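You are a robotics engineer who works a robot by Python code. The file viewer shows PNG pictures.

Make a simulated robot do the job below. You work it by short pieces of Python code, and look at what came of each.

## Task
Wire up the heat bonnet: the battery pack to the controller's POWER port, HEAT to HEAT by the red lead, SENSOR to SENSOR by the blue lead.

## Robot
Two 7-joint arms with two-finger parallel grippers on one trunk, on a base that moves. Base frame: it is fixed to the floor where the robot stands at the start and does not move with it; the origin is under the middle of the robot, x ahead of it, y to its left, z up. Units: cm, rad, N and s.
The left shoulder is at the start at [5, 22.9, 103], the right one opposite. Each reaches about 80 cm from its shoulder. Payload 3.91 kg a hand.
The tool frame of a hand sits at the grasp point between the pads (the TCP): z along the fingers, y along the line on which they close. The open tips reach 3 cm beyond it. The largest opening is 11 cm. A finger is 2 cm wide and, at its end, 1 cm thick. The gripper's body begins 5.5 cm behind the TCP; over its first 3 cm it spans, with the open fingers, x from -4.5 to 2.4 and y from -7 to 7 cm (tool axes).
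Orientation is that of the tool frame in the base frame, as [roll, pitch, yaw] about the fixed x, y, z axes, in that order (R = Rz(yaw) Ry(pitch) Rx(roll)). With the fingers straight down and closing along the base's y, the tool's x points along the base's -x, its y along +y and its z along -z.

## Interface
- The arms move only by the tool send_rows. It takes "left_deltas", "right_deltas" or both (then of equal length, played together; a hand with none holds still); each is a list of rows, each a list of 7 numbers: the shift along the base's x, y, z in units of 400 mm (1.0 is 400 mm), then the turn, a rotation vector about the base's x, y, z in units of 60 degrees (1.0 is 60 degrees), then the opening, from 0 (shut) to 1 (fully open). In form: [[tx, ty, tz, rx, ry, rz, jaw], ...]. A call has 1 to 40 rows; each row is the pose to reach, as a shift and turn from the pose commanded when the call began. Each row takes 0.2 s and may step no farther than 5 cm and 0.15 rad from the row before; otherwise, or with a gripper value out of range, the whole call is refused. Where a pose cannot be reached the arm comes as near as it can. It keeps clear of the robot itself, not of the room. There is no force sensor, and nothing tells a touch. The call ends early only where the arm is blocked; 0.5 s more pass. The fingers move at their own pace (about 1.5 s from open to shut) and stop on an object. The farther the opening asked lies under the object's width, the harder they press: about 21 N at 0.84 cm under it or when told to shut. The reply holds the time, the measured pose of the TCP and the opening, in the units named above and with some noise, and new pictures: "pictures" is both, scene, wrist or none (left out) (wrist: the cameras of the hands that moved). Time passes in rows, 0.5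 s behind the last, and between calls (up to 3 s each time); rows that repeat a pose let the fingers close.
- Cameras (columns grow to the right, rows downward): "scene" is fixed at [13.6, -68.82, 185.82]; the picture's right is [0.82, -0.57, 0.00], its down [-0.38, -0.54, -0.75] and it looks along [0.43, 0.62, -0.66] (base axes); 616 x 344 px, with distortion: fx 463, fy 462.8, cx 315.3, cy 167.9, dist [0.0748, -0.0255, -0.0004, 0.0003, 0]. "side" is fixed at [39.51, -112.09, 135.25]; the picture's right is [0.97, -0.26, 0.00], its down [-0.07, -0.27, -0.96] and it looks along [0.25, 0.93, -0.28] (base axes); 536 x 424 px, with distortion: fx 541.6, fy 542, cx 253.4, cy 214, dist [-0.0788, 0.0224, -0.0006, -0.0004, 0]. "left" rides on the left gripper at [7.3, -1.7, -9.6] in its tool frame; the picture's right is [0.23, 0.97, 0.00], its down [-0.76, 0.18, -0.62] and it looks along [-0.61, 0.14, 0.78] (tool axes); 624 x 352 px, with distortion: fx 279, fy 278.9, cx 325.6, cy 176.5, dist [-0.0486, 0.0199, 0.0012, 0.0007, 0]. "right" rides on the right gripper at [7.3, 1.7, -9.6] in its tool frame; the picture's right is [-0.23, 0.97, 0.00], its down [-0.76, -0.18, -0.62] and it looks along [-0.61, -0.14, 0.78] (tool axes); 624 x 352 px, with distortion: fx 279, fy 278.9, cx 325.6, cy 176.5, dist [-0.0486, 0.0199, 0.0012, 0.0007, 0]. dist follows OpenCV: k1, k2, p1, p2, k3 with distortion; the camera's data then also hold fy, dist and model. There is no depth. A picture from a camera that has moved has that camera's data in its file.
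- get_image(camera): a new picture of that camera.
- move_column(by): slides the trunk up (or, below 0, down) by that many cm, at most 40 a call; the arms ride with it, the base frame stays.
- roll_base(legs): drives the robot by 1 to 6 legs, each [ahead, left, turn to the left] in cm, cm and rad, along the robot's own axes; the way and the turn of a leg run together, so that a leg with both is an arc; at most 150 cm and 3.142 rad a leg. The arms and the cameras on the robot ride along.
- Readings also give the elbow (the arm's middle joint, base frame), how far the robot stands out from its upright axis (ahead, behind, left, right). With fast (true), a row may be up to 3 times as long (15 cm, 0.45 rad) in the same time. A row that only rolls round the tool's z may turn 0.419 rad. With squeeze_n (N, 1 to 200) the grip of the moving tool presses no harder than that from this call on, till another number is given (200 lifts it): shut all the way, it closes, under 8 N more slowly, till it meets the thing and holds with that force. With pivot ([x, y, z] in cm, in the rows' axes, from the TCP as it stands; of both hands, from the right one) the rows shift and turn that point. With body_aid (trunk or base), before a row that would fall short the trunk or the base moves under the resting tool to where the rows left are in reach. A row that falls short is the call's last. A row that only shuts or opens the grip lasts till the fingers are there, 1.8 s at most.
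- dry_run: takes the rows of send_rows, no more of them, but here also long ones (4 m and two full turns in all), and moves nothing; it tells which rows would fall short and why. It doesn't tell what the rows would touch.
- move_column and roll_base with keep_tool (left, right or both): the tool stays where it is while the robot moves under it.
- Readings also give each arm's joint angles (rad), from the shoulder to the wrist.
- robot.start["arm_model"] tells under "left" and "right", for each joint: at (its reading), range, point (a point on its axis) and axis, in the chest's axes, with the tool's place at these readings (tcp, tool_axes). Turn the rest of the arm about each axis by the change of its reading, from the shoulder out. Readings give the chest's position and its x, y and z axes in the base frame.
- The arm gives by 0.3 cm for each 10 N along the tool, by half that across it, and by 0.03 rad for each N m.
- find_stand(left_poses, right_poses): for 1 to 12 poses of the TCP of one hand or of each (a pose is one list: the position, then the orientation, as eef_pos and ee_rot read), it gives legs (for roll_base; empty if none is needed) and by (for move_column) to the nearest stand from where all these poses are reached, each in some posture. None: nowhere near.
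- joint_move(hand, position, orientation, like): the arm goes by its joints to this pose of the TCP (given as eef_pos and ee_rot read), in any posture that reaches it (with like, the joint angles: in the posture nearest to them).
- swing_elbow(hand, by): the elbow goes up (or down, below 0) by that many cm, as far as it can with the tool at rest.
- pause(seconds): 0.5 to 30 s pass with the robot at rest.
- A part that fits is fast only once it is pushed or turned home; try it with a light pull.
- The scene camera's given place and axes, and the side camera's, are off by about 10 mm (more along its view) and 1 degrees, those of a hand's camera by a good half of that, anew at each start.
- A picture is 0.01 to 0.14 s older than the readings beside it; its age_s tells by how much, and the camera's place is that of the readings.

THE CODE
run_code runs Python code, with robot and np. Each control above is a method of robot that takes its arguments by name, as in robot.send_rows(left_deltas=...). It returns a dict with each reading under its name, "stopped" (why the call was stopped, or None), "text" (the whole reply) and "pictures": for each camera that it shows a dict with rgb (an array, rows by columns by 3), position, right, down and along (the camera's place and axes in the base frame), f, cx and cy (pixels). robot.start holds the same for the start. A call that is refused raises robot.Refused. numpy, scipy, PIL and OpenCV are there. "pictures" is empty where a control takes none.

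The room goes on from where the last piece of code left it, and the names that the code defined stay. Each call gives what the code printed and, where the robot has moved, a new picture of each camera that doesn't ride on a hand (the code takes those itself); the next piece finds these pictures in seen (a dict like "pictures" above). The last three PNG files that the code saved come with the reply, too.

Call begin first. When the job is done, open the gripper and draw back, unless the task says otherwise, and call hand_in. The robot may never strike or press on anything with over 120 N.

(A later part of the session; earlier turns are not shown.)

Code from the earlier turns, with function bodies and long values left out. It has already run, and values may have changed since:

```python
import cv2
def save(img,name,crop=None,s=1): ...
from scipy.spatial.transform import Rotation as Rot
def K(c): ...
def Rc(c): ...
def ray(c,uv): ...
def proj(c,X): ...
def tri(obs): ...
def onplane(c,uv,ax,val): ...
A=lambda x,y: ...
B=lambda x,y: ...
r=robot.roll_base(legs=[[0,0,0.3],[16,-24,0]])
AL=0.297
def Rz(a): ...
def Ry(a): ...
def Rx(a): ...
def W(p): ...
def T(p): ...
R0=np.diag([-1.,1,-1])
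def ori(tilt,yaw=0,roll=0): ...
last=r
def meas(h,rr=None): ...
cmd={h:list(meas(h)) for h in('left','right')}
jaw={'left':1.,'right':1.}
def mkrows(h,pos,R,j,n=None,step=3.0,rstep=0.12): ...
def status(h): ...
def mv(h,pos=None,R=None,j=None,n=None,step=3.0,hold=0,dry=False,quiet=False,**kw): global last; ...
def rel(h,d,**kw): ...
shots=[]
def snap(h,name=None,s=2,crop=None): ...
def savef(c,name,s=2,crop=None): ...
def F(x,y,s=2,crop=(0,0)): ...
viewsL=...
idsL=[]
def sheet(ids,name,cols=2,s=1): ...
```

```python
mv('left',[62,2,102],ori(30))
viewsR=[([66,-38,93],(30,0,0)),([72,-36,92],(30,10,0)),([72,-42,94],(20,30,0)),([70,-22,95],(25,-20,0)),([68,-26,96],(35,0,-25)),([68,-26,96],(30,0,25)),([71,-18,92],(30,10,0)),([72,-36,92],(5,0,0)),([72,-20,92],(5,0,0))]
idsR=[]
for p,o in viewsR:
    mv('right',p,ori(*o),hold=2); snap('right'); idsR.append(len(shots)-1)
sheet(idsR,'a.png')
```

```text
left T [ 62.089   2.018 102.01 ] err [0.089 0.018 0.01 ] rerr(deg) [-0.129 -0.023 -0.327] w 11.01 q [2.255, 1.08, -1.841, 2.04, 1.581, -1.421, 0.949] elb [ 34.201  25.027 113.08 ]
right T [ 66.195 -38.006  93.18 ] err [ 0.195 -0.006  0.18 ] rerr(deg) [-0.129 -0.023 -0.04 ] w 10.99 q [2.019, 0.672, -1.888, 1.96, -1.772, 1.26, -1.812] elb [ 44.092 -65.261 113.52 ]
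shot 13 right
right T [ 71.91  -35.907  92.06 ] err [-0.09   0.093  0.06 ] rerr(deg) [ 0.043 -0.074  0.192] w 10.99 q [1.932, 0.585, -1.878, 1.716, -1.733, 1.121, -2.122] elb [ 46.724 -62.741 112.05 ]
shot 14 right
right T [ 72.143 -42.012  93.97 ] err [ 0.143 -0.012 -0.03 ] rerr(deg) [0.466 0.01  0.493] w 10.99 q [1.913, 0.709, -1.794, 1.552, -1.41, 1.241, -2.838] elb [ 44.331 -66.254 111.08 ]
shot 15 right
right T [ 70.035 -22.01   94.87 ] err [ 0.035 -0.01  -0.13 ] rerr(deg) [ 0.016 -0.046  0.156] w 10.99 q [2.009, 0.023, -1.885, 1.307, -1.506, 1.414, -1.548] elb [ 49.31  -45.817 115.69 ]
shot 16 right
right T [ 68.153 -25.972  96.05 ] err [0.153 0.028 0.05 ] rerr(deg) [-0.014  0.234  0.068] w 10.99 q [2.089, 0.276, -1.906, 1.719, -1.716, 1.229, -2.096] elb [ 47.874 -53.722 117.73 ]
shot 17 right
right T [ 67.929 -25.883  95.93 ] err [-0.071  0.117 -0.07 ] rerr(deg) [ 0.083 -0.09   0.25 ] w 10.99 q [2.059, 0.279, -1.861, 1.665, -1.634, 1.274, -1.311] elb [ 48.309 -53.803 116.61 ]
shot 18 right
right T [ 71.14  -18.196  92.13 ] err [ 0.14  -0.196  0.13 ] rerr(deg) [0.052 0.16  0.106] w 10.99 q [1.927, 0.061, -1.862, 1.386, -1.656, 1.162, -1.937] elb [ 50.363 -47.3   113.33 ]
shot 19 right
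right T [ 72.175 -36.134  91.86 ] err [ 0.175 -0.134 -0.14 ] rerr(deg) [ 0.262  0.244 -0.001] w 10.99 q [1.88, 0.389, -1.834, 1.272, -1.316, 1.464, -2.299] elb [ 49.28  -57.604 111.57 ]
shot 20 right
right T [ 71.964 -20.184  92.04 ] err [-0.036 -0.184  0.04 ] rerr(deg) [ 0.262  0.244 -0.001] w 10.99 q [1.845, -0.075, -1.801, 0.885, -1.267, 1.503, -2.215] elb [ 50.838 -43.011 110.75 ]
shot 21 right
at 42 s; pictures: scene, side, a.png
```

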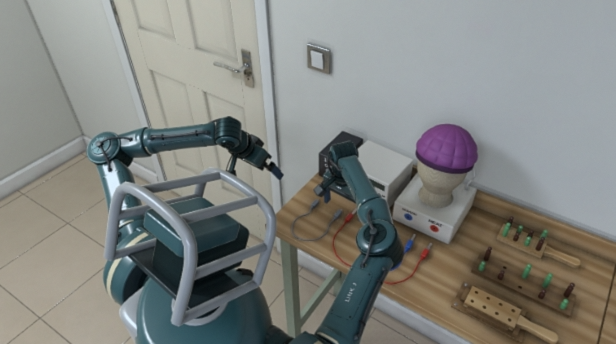

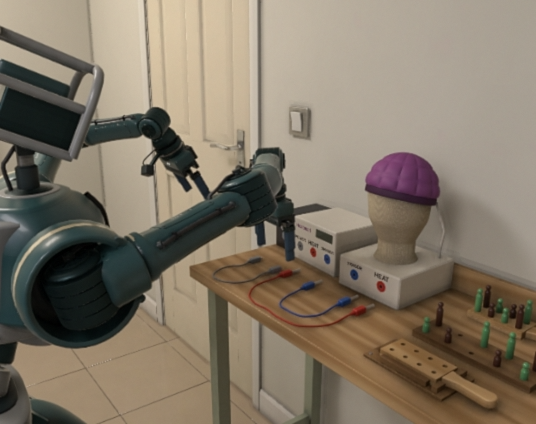

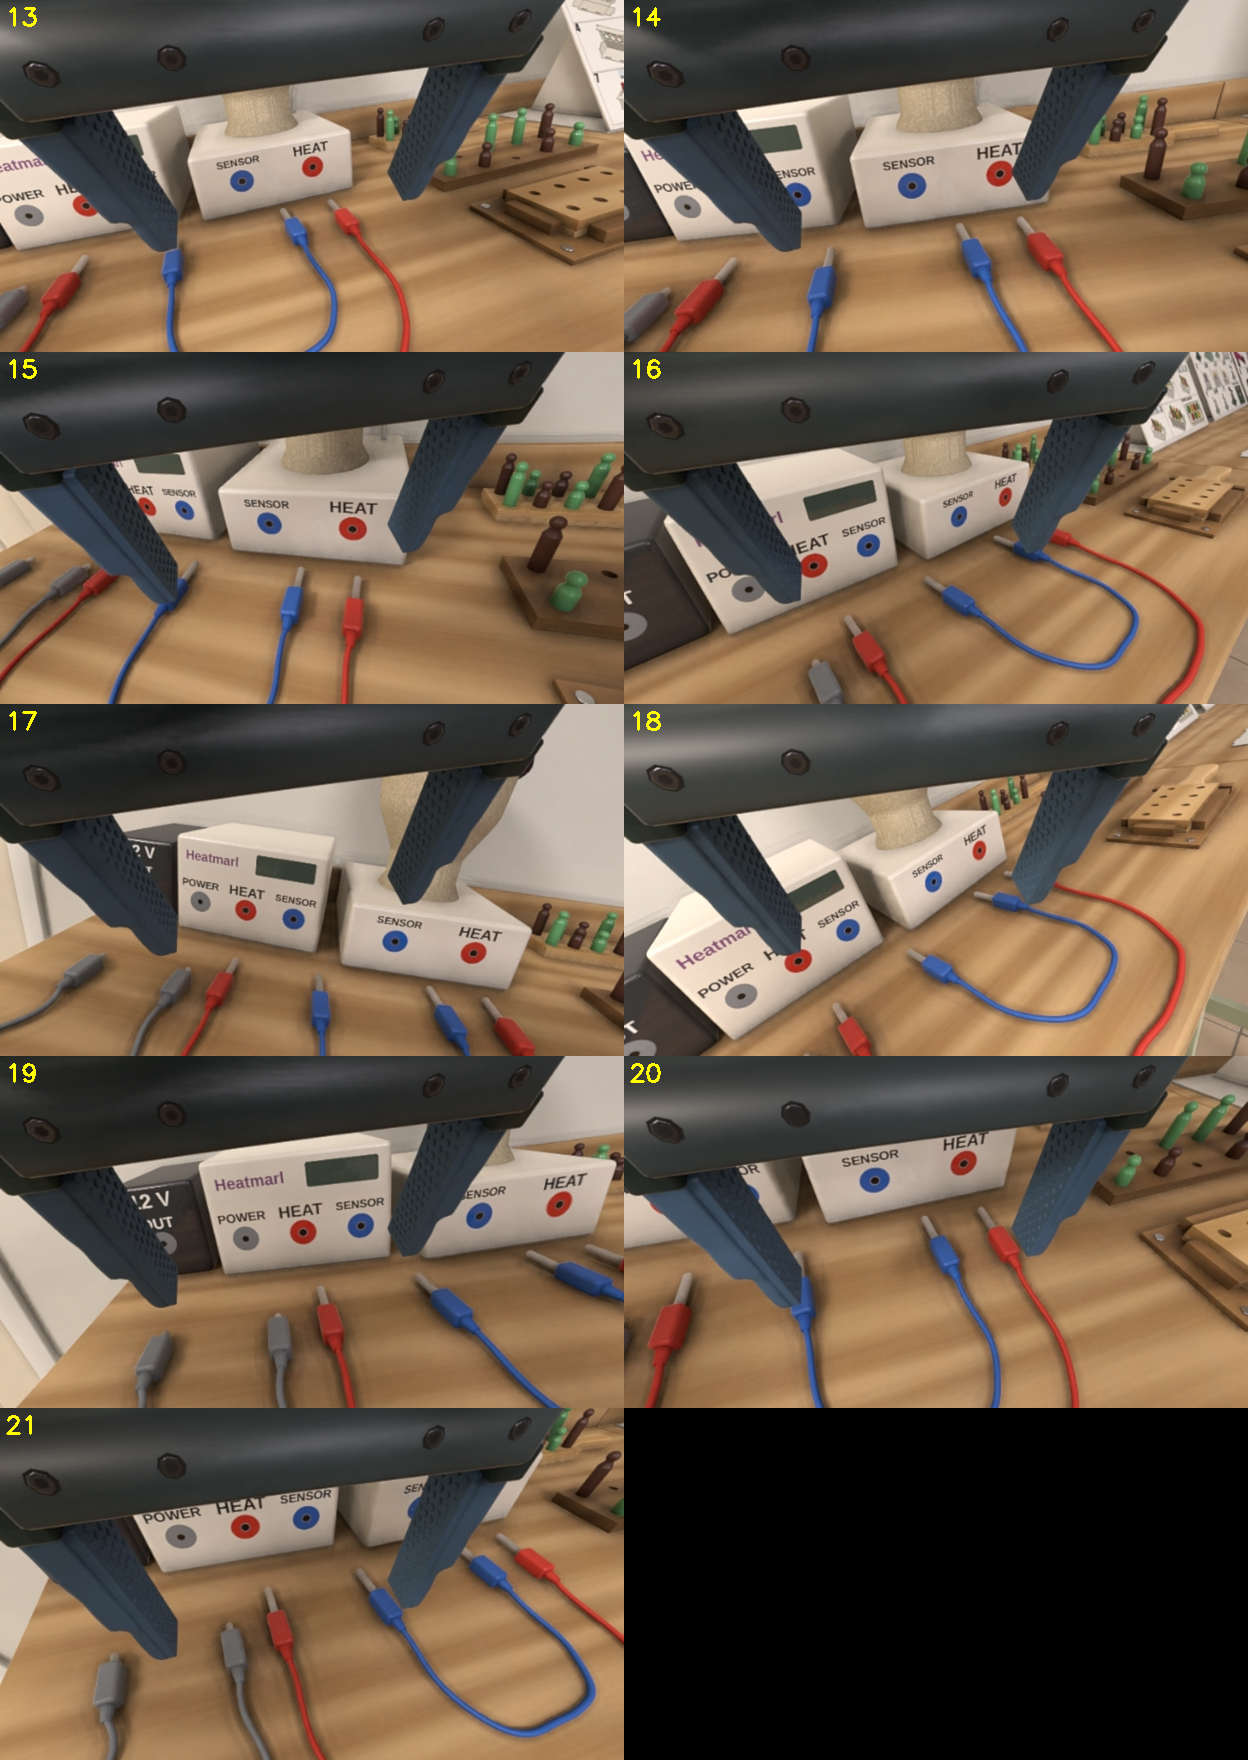

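```python
from scipy.optimize import least_squares
from scipy import ndimage as ndi
seeds={0:dict(bat=(269,207),pow=(337,225),cheat=(385,235),csens=(435,244),bsens=(543,270)),
1:dict(pow=(60,261),cheat=(115,250),bsens=(268,225),bheat=(336,208)),
5:dict(bat=(260,154),pow=(329,169),cheat=(377,177),bsens=(536,208)),
6:dict(bat=(135,163),pow=(217,178),cheat=(274,184),csens=(331,191),bheat=(520,214)),
7:dict(bat=(220,173),pow=(308,175),cheat=(357,173),csens=(402,171)),
8:dict(bat=(216,148),pow=(259,170),cheat=(298,184),csens=(342,201),bsens=(451,248),bheat=(563,288)),
9:dict(bat=(156,240),pow=(233,231),cheat=(283,222),csens=(330,213)),
10:dict(bat=(264,163),pow=(312,198),cheat=(352,224),csens=(398,253),bsens=(510,330)),
11:dict(bsens=(560,155)),
13:dict(pow=(28,215),bsens=(242,181),bheat=(312,166)),
14:dict(pow=(63,207),bsens=(288,185),bheat=(376,173)),
15:dict(csens=(184,158),bsens=(269,171),bheat=(352,177)),
16:dict(cheat=(189,213),csens=(244,193),bsens=(335,164),bheat=(381,144),pow=(124,237)),
17:dict(pow=(200,197),cheat=(245,206),csens=(293,215),bsens=(395,237),bheat=(473,248)),
18:dict(pow=(117,292),cheat=(174,257),csens=(224,226),bsens=(309,178),bheat=(355,146)),
19:dict(pow=(246,182),cheat=(303,176),csens=(360,169),bsens=(479,159),bheat=(559,148)),
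20:dict(bsens=(250,124),bheat=(339,107)),
21:dict(pow=(181,128),cheat=(245,118),csens=(306,110))}
def hole(c,uv,rad=4.0):
    g=c['rgb'].astype(float).max(2); x,y=uv
    yy,xx=np.mgrid[:g.shape[0],:g.shape[1]]
    for it in range(6):
        m=(xx-x)**2+(yy-y)**2<=(rad+1)**2
        lo=g[m].min(); hi=np.percentile(g[m],75)
        w=np.clip((lo+0.65*(hi-lo))-g[m],0,None)
        x,y=(w*xx[m]).sum()/w.sum(),(w*yy[m]).sum()/w.sum()
    return np.array([x,y])
obs=[];tiles=[]
for i,d in seeds.items():
    for k,(x,y) in d.items():
        uv=hole(shots[i],(623-x,351-y)); obs.append((i,k,uv))
        t=cv2.warpAffine(shots[i]['rgb'],np.array([[3,0,48-3*uv[0]],[0,3,48-3*uv[1]]]),(96,96),flags=cv2.INTER_CUBIC); t[48,48]=(0,255,0);t[47:50,48]=(0,255,0);t[48,47:50]=(0,255,0);tiles.append(t)
while len(tiles)%12: tiles.append(tiles[0]*0)
save(np.vstack([np.hstack(tiles[k:k+12]) for k in range(0,len(tiles),12)]),'a.png')
names=['bat','pow','cheat','csens','bsens','bheat']
def corr(c,x):
    d=dict(c); R=Rc(c); 
    u,_,vt=np.linalg.svd(R);R=u@vt
    d['position']=np.array(c['position'])+R@x[:3]; R2=R@Rot.from_rotvec(x[3:6]).as_matrix()
    d['right'],d['down'],d['along']=R2.T; return d
X0=np.array([tri([(shots[i],uv) for i,k,uv in obs if k==n])[0] for n in names])
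print(T(X0))
def res(x):
    out=[]
    for i,k,uv in obs:
        c=corr(shots[i],x[0:6] if shots[i]['h']=='left' else x[6:12])
        out+=list(proj(c,x[12+3*names.index(k):][:3])-uv)
    return np.r_[out,x[0:3]/1,x[3:6]/0.02,x[6:9]/1,x[9:12]/0.02]
sol=least_squares(res,np.r_[np.zeros(12),X0.ravel()],loss='soft_l1')
x=sol.x;rr=res(x)[:-12].reshape(-1,2)
print(x[:6],x[6:12],'rms',rr.std(), 'before',res(np.r_[np.zeros(12),X0.ravel()])[:-12].std());print(T(x[12:].reshape(-1,3)))
for i in seeds: print(i,np.round([q for q,o in zip(rr,obs) if o[0]==i],1).tolist())
```

```text
[[ 85.954  -4.293  85.627]
 [ 84.448 -12.821  86.242]
 [ 84.835 -18.254  85.975]
 [ 84.788 -23.763  86.04 ]
 [ 83.883 -34.587  86.09 ]
 [ 84.347 -42.675  86.265]]
[ 0.065 -0.187 -0.234 -0.014 -0.015 -0.002] [-0.131 -0.269  0.599  0.003 -0.006 -0.001] rms 0.6330085570814007 before 2.7129720172640095
[[ 86.103  -4.636  85.907]
 [ 84.745 -13.184  86.008]
 [ 84.821 -18.648  85.96 ]
 [ 84.86  -24.137  85.939]
 [ 83.835 -34.908  85.962]
 [ 84.315 -42.877  85.97 ]]
0 [[-0.1, -0.1], [-0.3, -0.3], [-0.3, -0.3], [-0.4, -0.5], [0.1, -0.5]]
1 [[0.4, 0.0], [-0.1, 0.2], [0.7, 0.2], [1.0, 0.0]]
5 [[0.4, 0.8], [0.4, 1.1], [0.6, 1.1], [1.4, 1.3]]
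6 [[-0.2, -0.2], [-0.2, 0.1], [-0.5, -0.0], [-0.5, -0.1], [0.0, -0.2]]
7 [[0.6, 0.1], [0.2, -0.1], [0.8, -0.1], [1.4, -0.1]]
8 [[0.7, -0.7], [1.3, -0.4], [0.5, -0.6], [-0.0, -0.4], [-0.3, -0.4], [-0.4, -0.1]]
9 [[-1.7, 1.0], [-1.8, 1.1], [-1.8, 1.0], [-1.5, 1.1]]
10 [[0.4, -0.3], [0.8, -0.2], [0.4, -0.1], [0.7, -0.3], [-0.2, -0.0]]
11 [[-0.6, -0.3]]
13 [[-0.8, -0.1], [-1.0, -0.6], [-0.9, -0.7]]
14 [[-0.5, 0.5], [-0.9, 0.3], [-0.7, 0.2]]
15 [[0.2, 0.9], [0.4, 0.7], [0.4, 0.7]]
16 [[0.2, 0.2], [0.4, 0.3], [0.5, 0.1], [0.4, 0.3], [0.2, 0.0]]
17 [[-0.1, 0.6], [-0.3, 0.7], [-0.2, 0.7], [0.3, 0.7], [0.5, 0.8]]
18 [[0.4, -1.6], [0.1, -1.3], [0.1, -1.1], [-0.0, -1.2], [0.0, -1.1]]
19 [[-0.3, -0.2], [-0.4, -0.2], [-0.4, -0.1], [-0.4, -0.3], [-0.4, -0.2]]
20 [[0.3, -0.2], [0.1, -0.2]]
21 [[-0.1, -0.1], [0.1, -0.1], [0.5, -0.0]]
at 42 s; pictures: a.png
```

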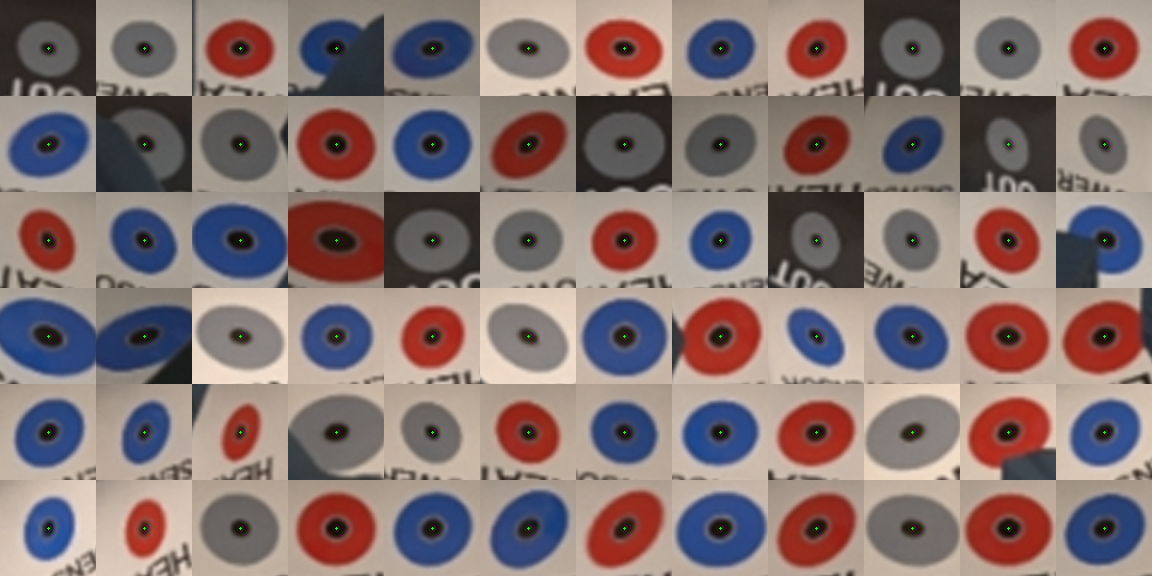

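```python
ids=list(seeds)
def res2(x):
    out=[];cs={}
    for n,i in enumerate(ids):
        cs[i]=corr(corr(shots[i],x[0:6] if shots[i]['h']=='left' else x[6:12]),x[30+6*n:36+6*n])
    for i,k,uv in obs:
        out+=list((proj(cs[i],x[12+3*names.index(k):][:3])-uv)/0.15)
    e=x[30:].reshape(-1,6)
    return np.r_[out,x[0:3]/.4,x[3:6]/0.01,x[6:9]/.4,x[9:12]/0.01,(e[:,:3]/0.08).ravel(),(e[:,3:]/0.0025).ravel()]
sol2=least_squares(res2,np.r_[x,np.zeros(6*len(ids))],loss='soft_l1',f_scale=2)
x2=sol2.x
print(x2[:6],x2[6:12]);print(T(x2[12:30].reshape(-1,3)));print(res2(x2)[:2*len(obs)].std()*.15, x2[30:].reshape(-1,6).std(0))
cov=np.linalg.inv(sol2.jac.T@sol2.jac);print(np.sqrt(np.diag(cov))[:30])
HE={'left':x2[:6],'right':x2[6:12]}
SK={n:T(x2[12+3*i:15+3*i]) for i,n in enumerate(names)}
def cam(i):
    c=corr(shots[i],HE[shots[i]['h']])
    if i in ids: n=ids.index(i);c=corr(c,x2[30+6*n:36+6*n])
    return c
savef(shots[21],'a.png',4,(60,130,360,330))
savef(shots[7],'b.png',4,(160,150,460,350))
savef(shots[6],'c.png',4,(30,150,330,350))
```

```text
[-0.103  0.087 -0.32  -0.008 -0.007 -0.001] [-0.098 -0.268  0.599  0.002 -0.005 -0.001]
[[ 86.012  -4.546  86.008]
 [ 84.847 -13.086  86.01 ]
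 [ 84.827 -18.567  86.008]
 [ 84.832 -24.059  85.999]
 [ 83.85  -34.846  86.013]
 [ 84.343 -42.823  86.014]]
0.06223265204758792 [0.04  0.034 0.05  0.001 0.001 0.001]
[0.116 0.142 0.13  0.003 0.003 0.003 0.108 0.122 0.126 0.003 0.003 0.003
 0.135 0.111 0.17  0.107 0.094 0.153 0.097 0.094 0.147 0.092 0.096 0.143
 0.091 0.102 0.141 0.114 0.107 0.149]
at 42 s; pictures: a.png, b.png, c.png
```

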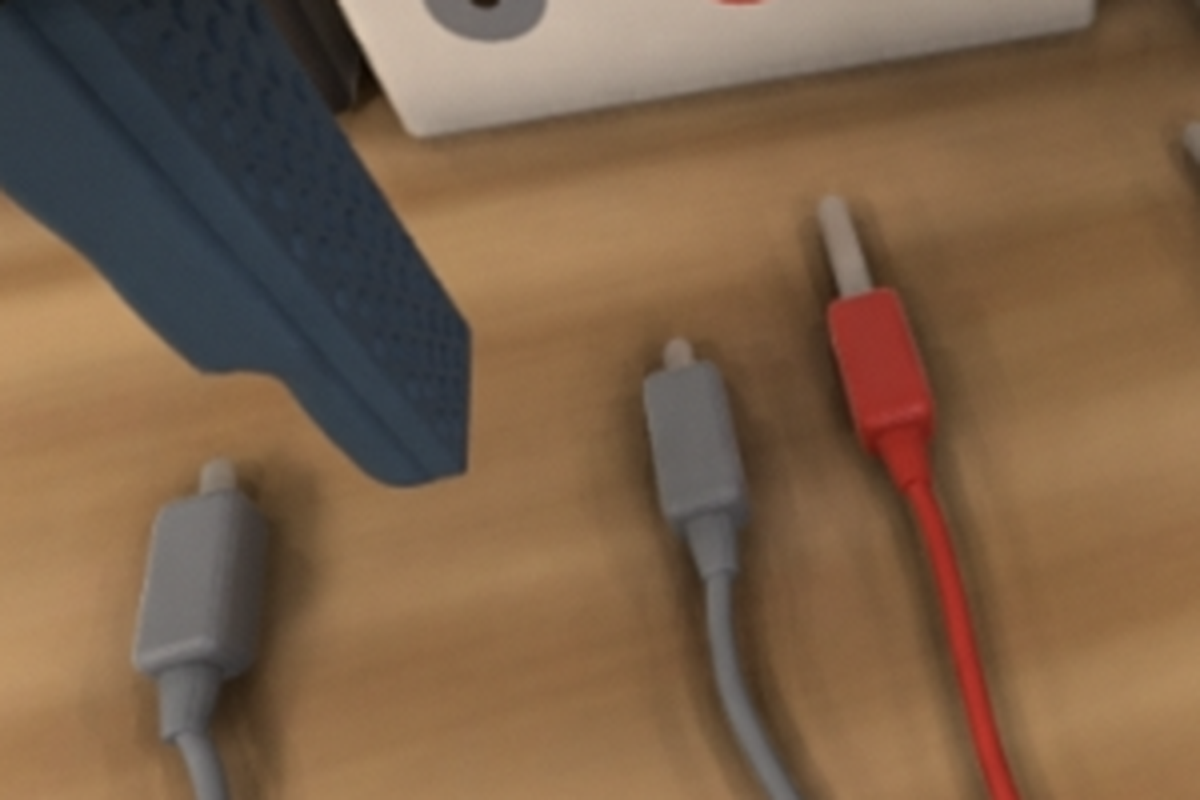

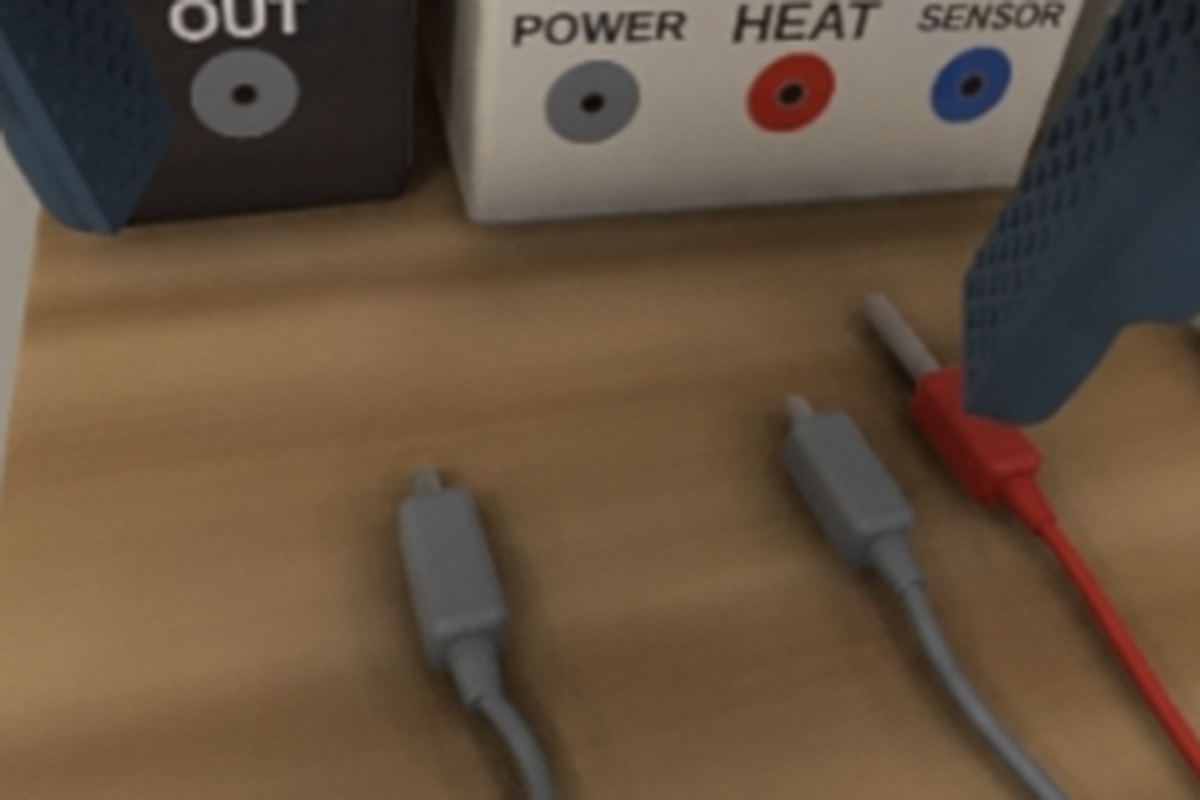

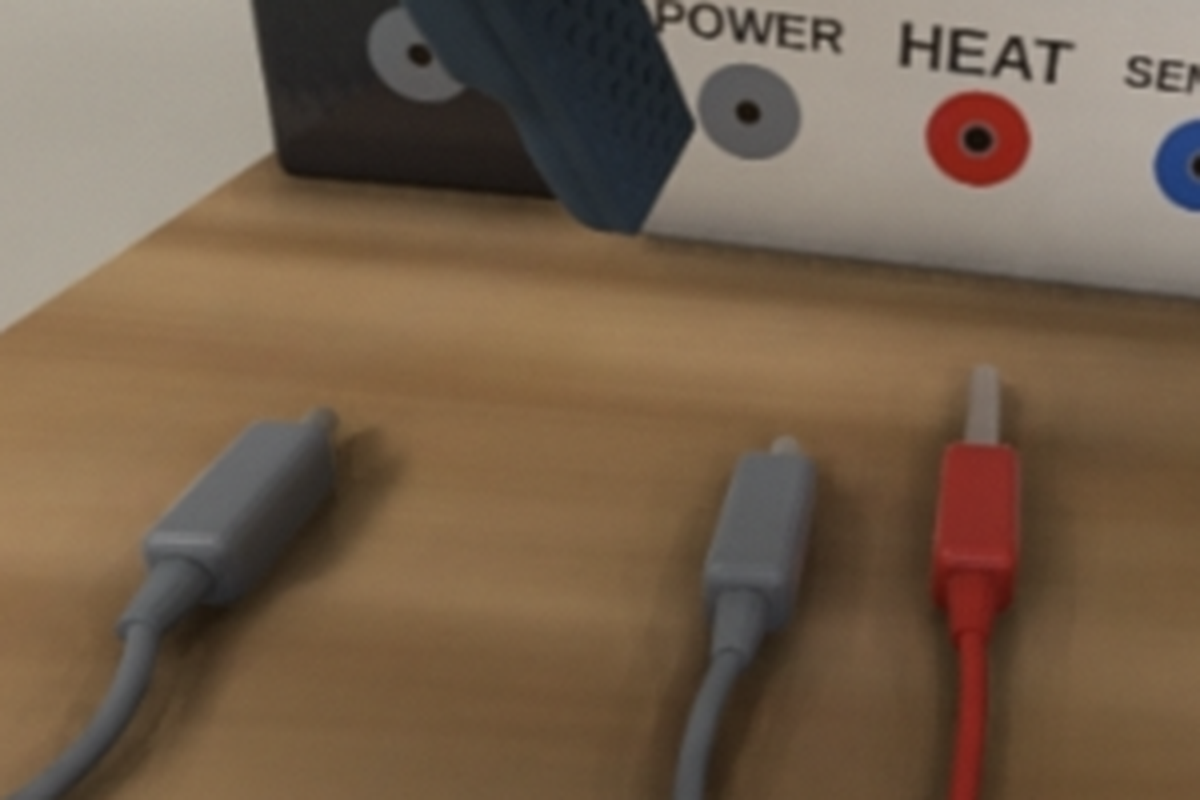

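```python
a=lambda x,y:(cam(21),F(x,y,4,(60,130)));b=lambda x,y:(cam(7),F(x,y,4,(160,150)));c_=lambda x,y:(cam(6),F(x,y,4,(30,150)))
def tt(n,*o):
    X,e=tri(o);print(n,T(X),e);return T(X)
tt('g1tip',a(218,468),b(426,475),c_(323,417));tt('g1tail',a(183,730),b(481,698),c_(140,630))
tt('g2tip',a(677,347),b(795,404),c_(786,445));tt('g2tail',a(718,568),b(908,585),c_(732,648))
tt('r1tip',a(831,206),b(875,302),c_(985,374));tt('r1tail',a(915,482),b(1044,524),c_(971,636))
tt('g1 top FL',a(160,506),b(404,497),c_(254,424));tt('g1 top FR',a(227,499),b(468,490),c_(310,424));tt('g1 top BL',a(136,657),b(436,633),c_(146,543));tt('g1 top BR',a(211,650),b(504,617),c_(218,543))
tt('r1 top FL',a(830,303),c_(945,446));tt('r1 top FR',a(893,290),c_(1016,448));tt('r1 top BL',a(864,421),c_(938,560));tt('r1 top BR',a(932,406),c_(1016,562))
tt('ctl BL',a(415,137),b(474,222))
def ortho(c,z,u0,u1,v0,v1,s=30):
    "top view: up=+u, right=-v"
    uu,vv=np.meshgrid(np.arange(u1,u0,-1/s),np.arange(v1,v0,-1/s),indexing='ij')
    X=np.c_[uu.ravel(),vv.ravel(),np.full(uu.size,z)]@Rz(AL).T
    uv=projf(c,X).reshape(*uu.shape,2).astype(np.float32)
    im=cv2.remap(c['rgb'],uv[...,0],uv[...,1],cv2.INTER_CUBIC)
    for u in range(int(np.ceil(u0)),int(u1)+1):
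        y=int(round((u1-u)*s));cv2.line(im,(0,y),(8,y),(255,255,0),1);cv2.putText(im,str(u),(10,y+4),0,.4,(255,255,0),1)
    for v in range(int(np.ceil(v0)),int(v1)+1):
        x=int(round((v1-v)*s));cv2.line(im,(x,0),(x,8),(255,255,0),1)
        if v%2==0:cv2.putText(im,str(v),(x-12,20),0,.4,(255,255,0),1)
    return im
def projf(c,X):
    Y=(X-np.array(c['position']))@Rc(c); x=Y[:,0]/Y[:,2];y=Y[:,1]/Y[:,2];r2=x*x+y*y;k1,k2,p1,p2,k3=c['dist']
    f=1+k1*r2+k2*r2*r2
    return np.c_[c['f']*(x*f+2*p1*x*y+p2*(r2+2*x*x))+c['cx'],c['fy']*(y*f+p1*(r2+2*y*y)+2*p2*x*y)+c['cy']]
save(ortho(cam(12),82.7,66,84,-46,-4,30),'a.png')
save(ortho(cam(20),82.7,66,84,-46,-16,40),'b.png')
```

```text
g1tip [76.466 -7.83  82.842] [0.01, 0.03, 0.03]
g1tail [71.894 -8.13  82.695] [0.02, 0.02, 0.04]
g2tip [ 77.167 -16.042  82.829] [0.0, 0.0, 0.0]
g2tail [ 72.597 -16.391  82.79 ] [0.0, 0.03, 0.03]
r1tip [ 80.051 -19.475  82.809] [0.02, 0.01, 0.01]
r1tail [ 73.352 -19.879  82.776] [0.02, 0.01, 0.01]
g1 top FL [75.592 -7.285 83.321] [0.0, 0.05, 0.05]
g1 top FR [75.35  -8.473 83.599] [0.08, 0.05, 0.05]
g1 top BL [72.92  -7.5   83.223] [0.07, 0.05, 0.03]
g1 top BR [72.81  -8.677 83.426] [0.06, 0.03, 0.03]
r1 top FL [ 77.18  -19.006  83.222] [0.03, 0.03]
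r1 top FR [ 77.026 -20.262  83.463] [0.02, 0.02]
r1 top BL [ 74.648 -19.206  82.958] [0.01, 0.01]
r1 top BR [ 74.506 -20.452  83.225] [0.02, 0.02]
ctl BL [ 85.109 -10.286  82.249] [0.0, 0.0]
at 42 s; pictures: a.png, b.png
```

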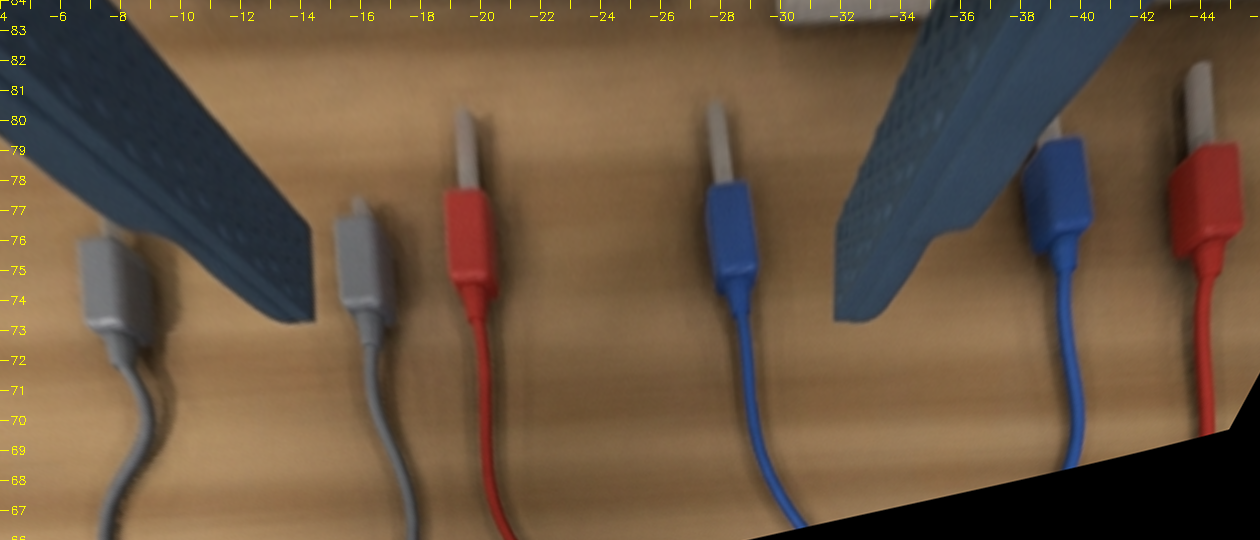

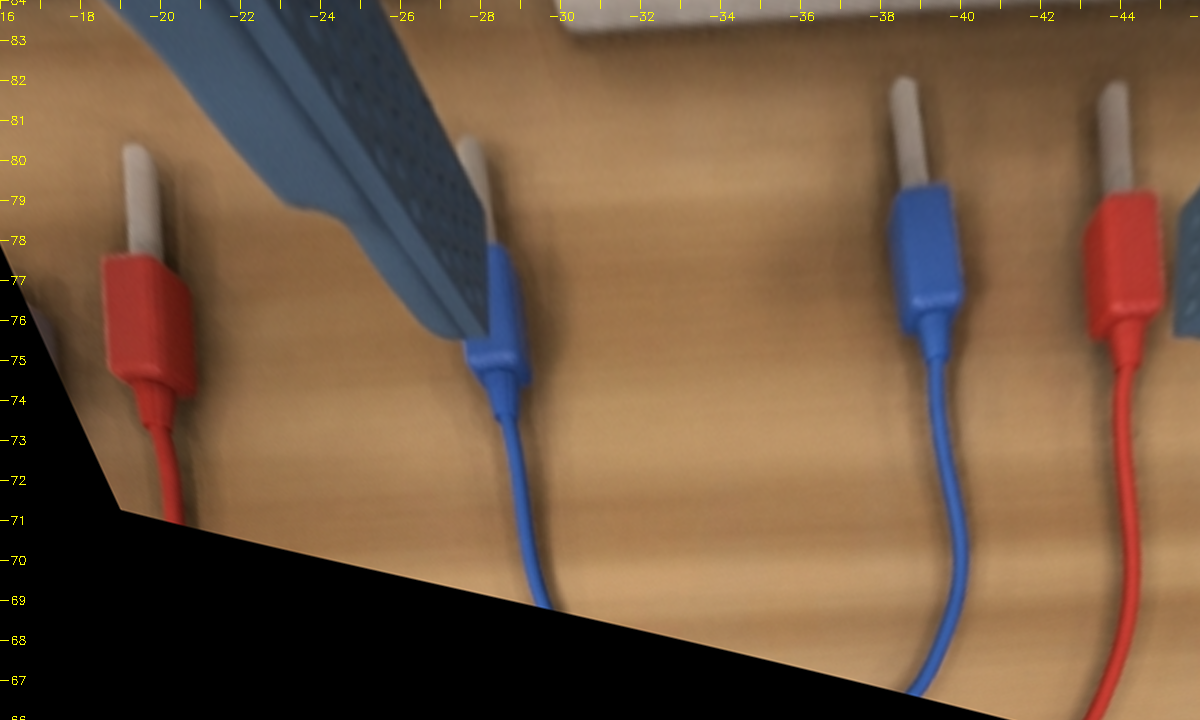

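```python
NOM={}
for h in('left','right'):
    ps=[];Rs=[];pc=[]
    for i,c in enumerate(shots):
        if c['h']==h and i not in(2,3,4):
            p,R=c['tcp']; ps.append(R.T@(c['position']-p)); Rs.append(R.T@Rc(c)); p,R=c['cmd']; pc.append(R.T@(c['position']-p))
    print(h,np.mean(ps,0),np.std(ps,0),np.mean(pc,0),np.std(pc,0)); Rm=Rot.from_matrix(Rs).mean().as_matrix();print(Rm.T, np.degrees((Rot.from_matrix(Rs)*Rot.from_matrix(Rm).inv()).as_rotvec().std(0)))
    NOM[h]=(np.mean(ps,0),Rm)
savef(shots[12],'a.png',8,(130,140,250,240));savef(shots[12],'b.png',8,(370,180,490,280))
save(np.hstack([cv2.resize(shots[20]['rgb'][::-1,::-1][175:275,100:220],None,fx=6,fy=6,interpolation=cv2.INTER_CUBIC),cv2.resize(shots[15]['rgb'][::-1,::-1][130:230,360:480],None,fx=6,fy=6,interpolation=cv2.INTER_CUBIC)]),'c.png')
```

```text
left [ 7.255 -1.694 -9.491] [0.092 0.076 0.074] [ 7.274 -1.899 -9.597] [0.09  0.119 0.161]
[[ 0.227  0.974 -0.001]
 [-0.761  0.177 -0.624]
 [-0.607  0.142  0.782]] [0.081 0.073 0.054]
right [ 7.288  1.697 -9.48 ] [0.121 0.057 0.084] [ 7.222  1.609 -9.488] [0.153 0.133 0.15 ]
[[-0.228  0.974  0.   ]
 [-0.761 -0.178 -0.624]
 [-0.607 -0.142  0.782]] [0.087 0.09  0.068]
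at 42 s; pictures: a.png, b.png, c.png
```

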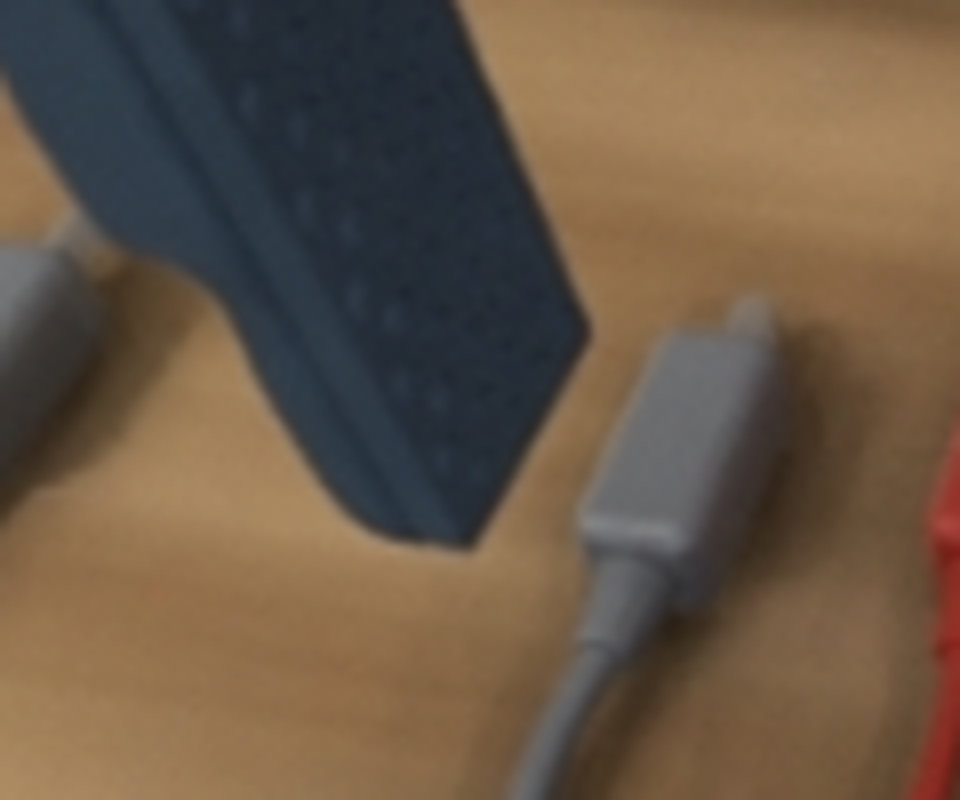

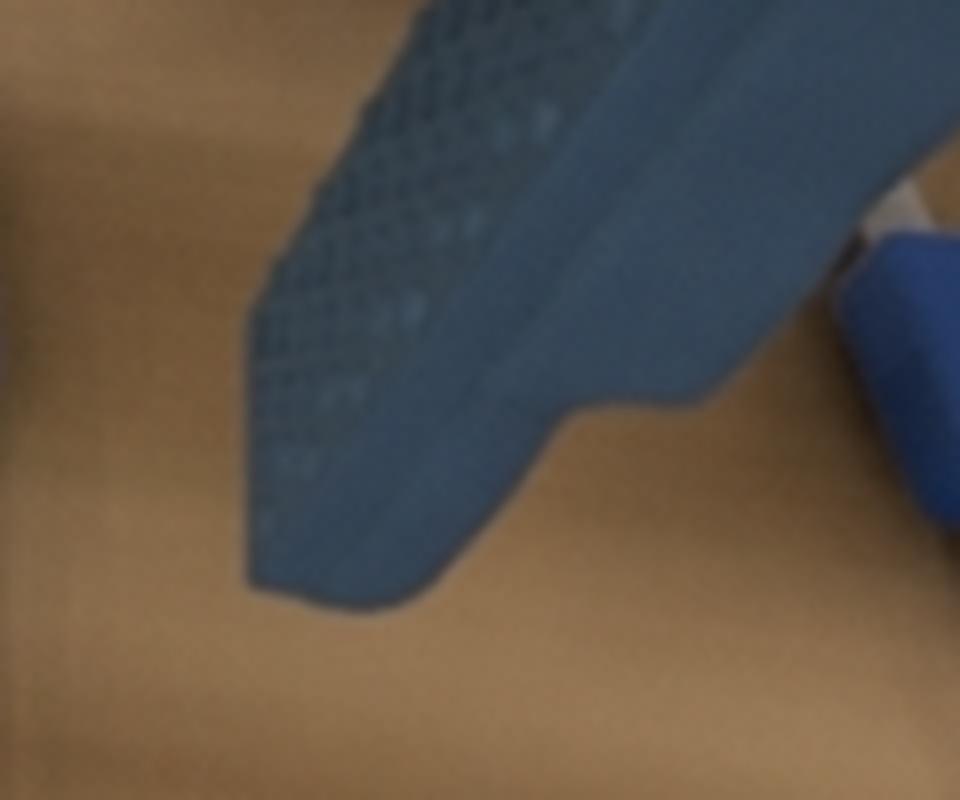

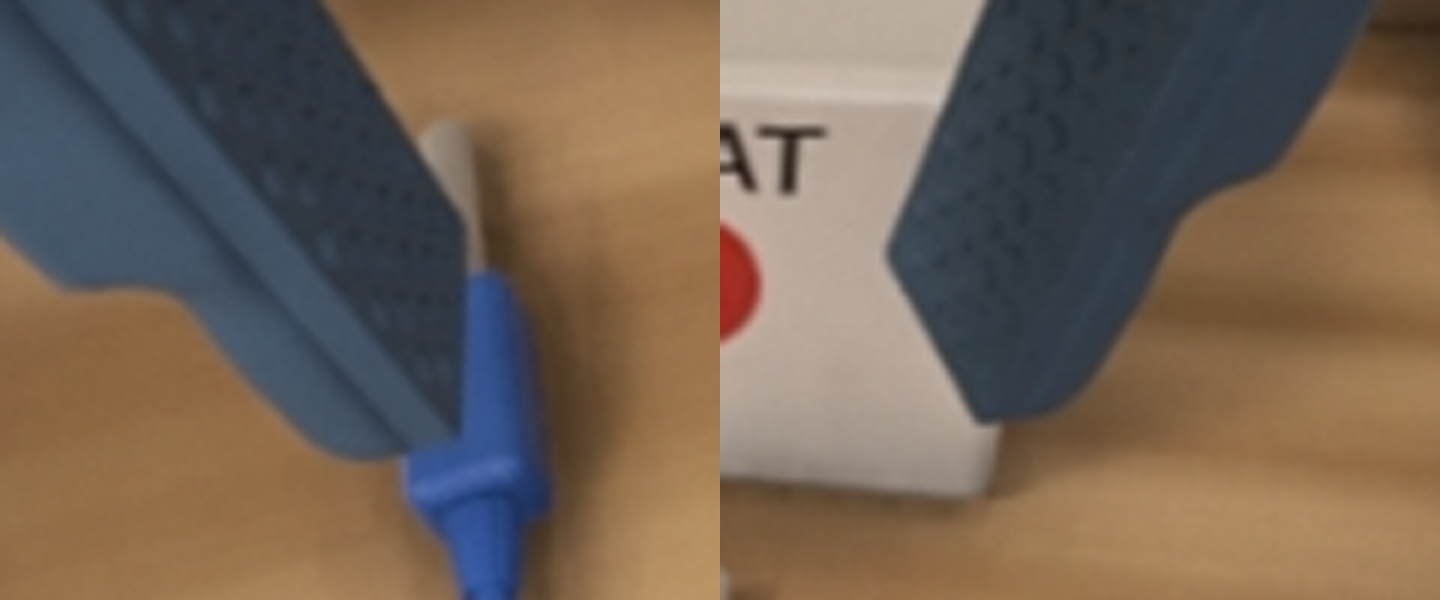

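```python
NOM={'left':(np.array([7.28,-1.70,-9.49]),NOM['left'][1]),'right':(np.array([7.28,1.70,-9.49]),NOM['right'][1])}
def toolcam(h):
    c=dict(shots[0]);p,R=NOM[h];c['position']=p;c['right'],c['down'],c['along']=R.T
    return corr(c,HE[h])
def toolpose(c,h):
    "tool pose from a corrected camera"
    t=toolcam(h);R=Rc(c)@Rc(t).T;return c['position']-R@t['position'],R
tl=toolcam('left');tr=toolcam('right')
print(tl['position'],tr['position'])
print(onplane(tl,F(592,333,8,(130,140)),1,5.5),onplane(tl,F(473,549,8,(130,140)),1,5.5))
print(onplane(tl,F(247,318,8,(370,180)),1,-5.5),onplane(tl,F(247,586,8,(370,180)),1,-5.5))
print(onplane(tr,F(466,222,6,(100,175)),1,5.5),onplane(tr,F(461,443,6,(100,175)),1,5.5))
print(onplane(tr,F(885-720,255,6,(360,130)),1,-5.5),onplane(tr,F(978-720,423,6,(360,130)),1,-5.5))
print('step',onplane(tl,F(560,415,8,(370,180)),0,1),onplane(tl,F(705,403,8,(370,180)),0,1))
```

```text
[ 7.384 -1.83  -9.794] [ 7.143  1.567 -8.854]
[-0.883  5.5    2.815] [0.981 5.5   2.817]
[-0.884 -5.5    2.815] [ 1.003 -5.5    2.804]
[-0.748  5.5    2.528] [1.135 5.5   2.564]
[-1.059 -5.5    3.003] [ 0.829 -5.5    3.005]
step [ 1.    -6.333  0.282] [ 1.    -6.89  -0.074]
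at 42 s; pictures: none, as the robot has not moved
```

```python
fing=[('left',F(592,333,8,(130,140)),-1,1),('left',F(473,549,8,(130,140)),1,1),('left',F(247,318,8,(370,180)),-1,-1),('left',F(247,586,8,(370,180)),1,-1),
('right',F(466,222,6,(100,175)),-1,1),('right',F(461,443,6,(100,175)),1,1),('right',F(165,255,6,(360,130)),-1,-1),('right',F(258,423,6,(360,130)),1,-1)]
def res3(x):
    HE['left']=x[:6];HE['right']=x[6:12];a_,zt=x[-2:];o=[]
    for h,uv,sx,sy in fing: o+=list((proj(toolcam(h),[sx*a_,sy*5.5,zt])-uv)/0.5)
    return np.r_[res2(x[:-2]),o]
sol3=least_squares(res3,np.r_[x2,.94,2.8],loss='soft_l1',f_scale=2)
print(res3(sol3.x)[-16:]*.5,sol3.x[-2:]);x2=sol3.x[:-2]
HE={'left':x2[:6],'right':x2[6:12]};print(HE)
SK={n:T(x2[12+3*i:15+3*i]) for i,n in enumerate(names)};print(SK)
tt('g1tip',a(218,468),b(426,475),c_(323,417));tt('g1tail',a(183,730),b(481,698),c_(140,630))
tt('g2tip',a(677,347),b(795,404),c_(786,445));tt('g2tail',a(718,568),b(908,585),c_(732,648))
tt('r1tip',a(831,206),b(875,302),c_(985,374));tt('r1tail',a(915,482),b(1044,524),c_(971,636))
save(np.vstack([ortho(cam(9),82.05,81,90,-22,2,50),ortho(cam(7),82.05,81,90,-22,2,50)]),'a.png')
savef(shots[0],'b.png',6,(220,110,480,290))
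```

```text
[-0.102  0.09   0.09  -0.315  0.124  0.233  0.155  0.124 -0.142 -0.394
  0.049  0.736 -0.011  0.1   -0.333 -0.361] [0.946 2.796]
{'left': array([-0.094,  0.147, -0.317, -0.007, -0.009, -0.   ]), 'right': array([-0.181, -0.226,  0.587,  0.002, -0.006,  0.   ])}
{'bat': array([86.112, -4.579, 86.014]), 'pow': array([ 84.918, -13.136,  86.025]), 'cheat': array([ 84.89 , -18.629,  86.023]), 'csens': array([ 84.884, -24.133,  86.015]), 'bsens': array([ 83.88 , -34.936,  86.032]), 'bheat': array([ 84.36 , -42.922,  86.033])}
g1tip [76.527 -7.857 82.85 ] [0.01, 0.03, 0.02]
g1tail [71.944 -8.152 82.704] [0.01, 0.02, 0.03]
g2tip [ 77.216 -16.088  82.839] [0.01, 0.0, 0.01]
g2tail [ 72.636 -16.432  82.801] [0.01, 0.03, 0.03]
r1tip [ 80.1   -19.532  82.82 ] [0.02, 0.01, 0.01]
r1tail [ 73.386 -19.928  82.789] [0.01, 0.0, 0.01]
at 42 s; pictures: a.png, b.png
```

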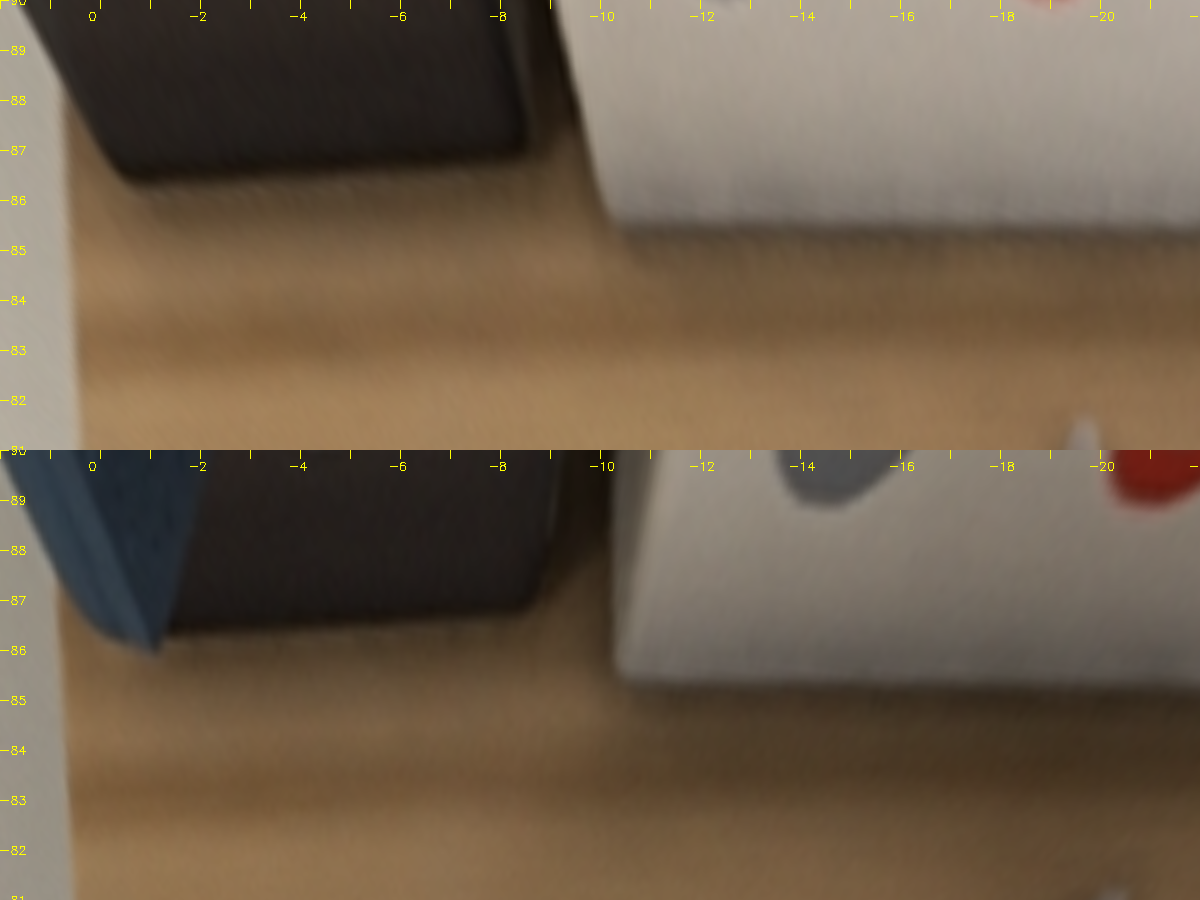

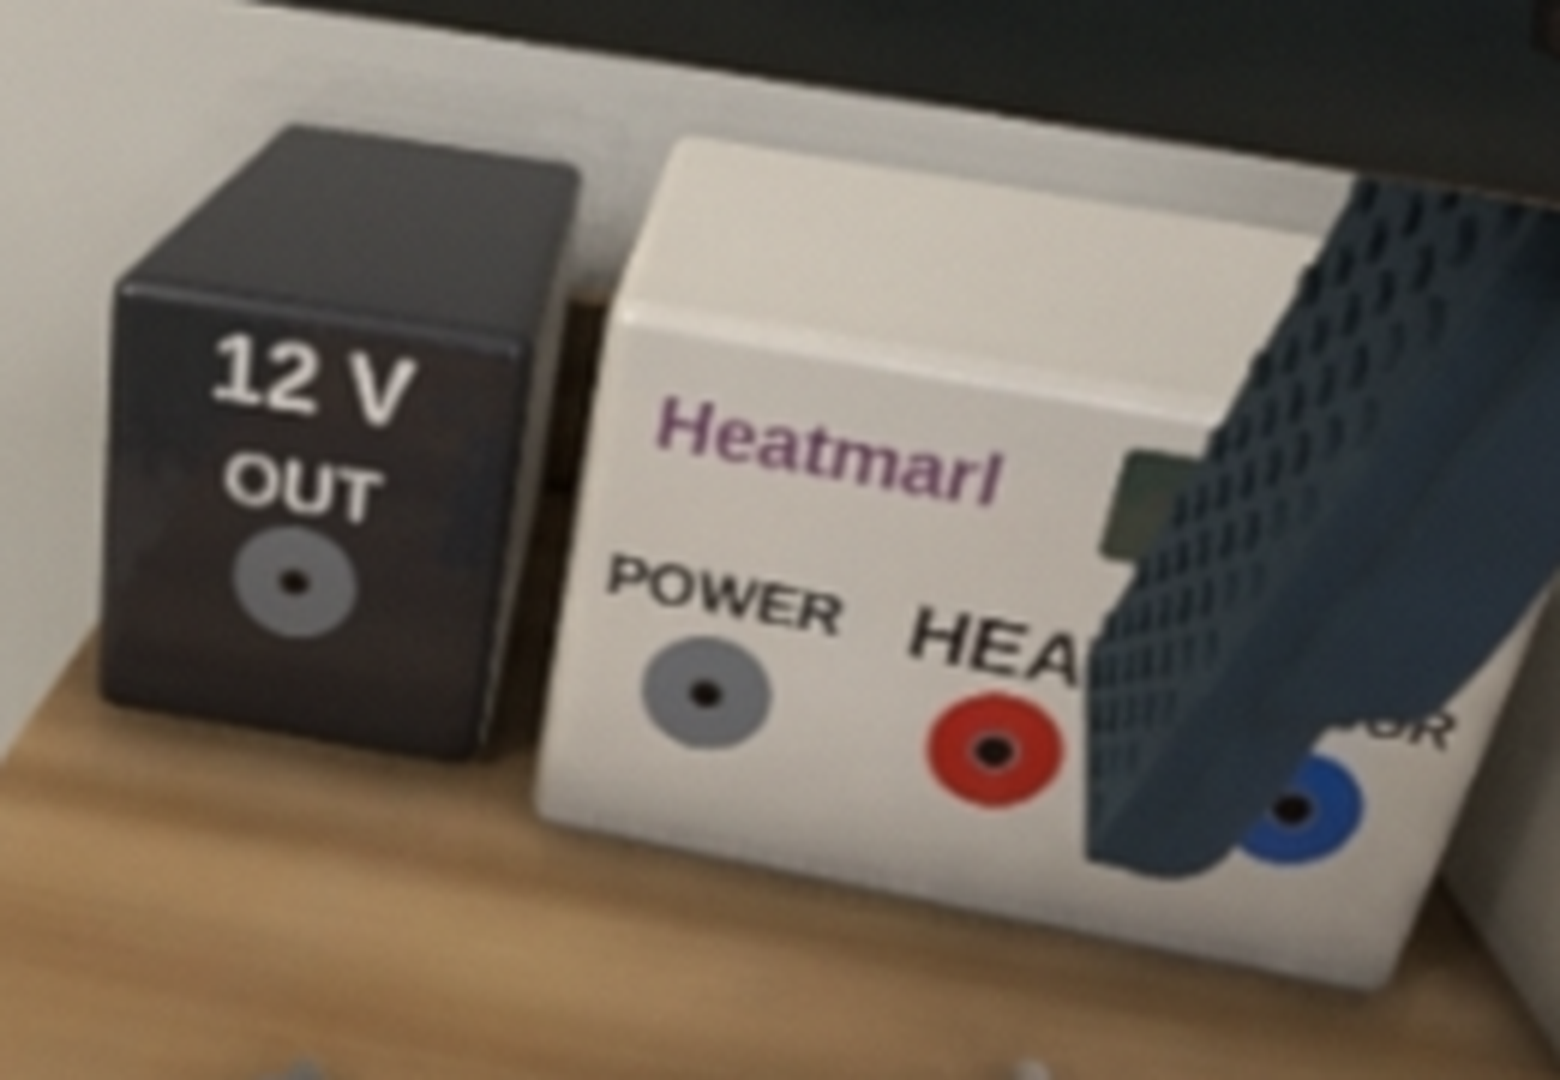

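```python
YAW=dict(bat=4.0,pow=-0.2,cheat=-0.2,csens=-0.2,bsens=3.4,bheat=3.4)
mv('right',[68,-36,96],ori(20,30),j=1)
g1=dict(tip=np.array([76.53,-7.857,82.8]),yaw=3.7,pin=1.0)
def dirv(y): return np.array([np.cos(np.radians(y)),np.sin(np.radians(y)),0])
gp=g1['tip']-dirv(3.7)*3.45; gp[2]=85.1
print(gp)
mv('left',gp+[0,0,8],ori(30,3.7),j=0.32)
mv('left',gp+[0,0,2],hold=2)
mv('right',[70,-22,90],ori(15,65),dry=True)
c=snap('left');savef(c,'a.png')
```

```text
right T [ 68.259 -36.013  96.11 ] err [ 0.259 -0.013  0.11 ] rerr(deg) [ 0.112 -0.13   0.069] w 10.99 q [1.965, 0.635, -1.758, 1.691, -1.426, 1.278, -2.615] elb [ 45.268 -64.219 112.95 ]
[73.087 -8.08  85.1  ]
left T [73.152 -8.375 93.12 ] err [ 0.065 -0.295  0.02 ] rerr(deg) [ 0.009  0.322 -0.269] w 3.57 q [1.972, 0.611, -1.909, 1.67, 1.41, -1.208, 1.162] elb [ 45.592  14.544 112.85 ]
left T [72.868 -8.173 87.01 ] err [-0.219 -0.093 -0.09 ] rerr(deg) [ 0.066  0.211 -0.24 ] w 3.57 q [1.88, 0.614, -1.972, 1.71, 1.288, -1.117, 1.253] elb [ 46.519  14.564 110.18 ]
right hand would fall short: row 5, 6 (row 5: joint 7 at its end (1 is at the shoulder); short by 2.0 cm and 0.087 rad; another posture of the arm reaches the last pose; with body_aid the robot looks for a place from which the rows are in reach)
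shot 22 left
at 46 s; pictures: scene, side, a.png
```

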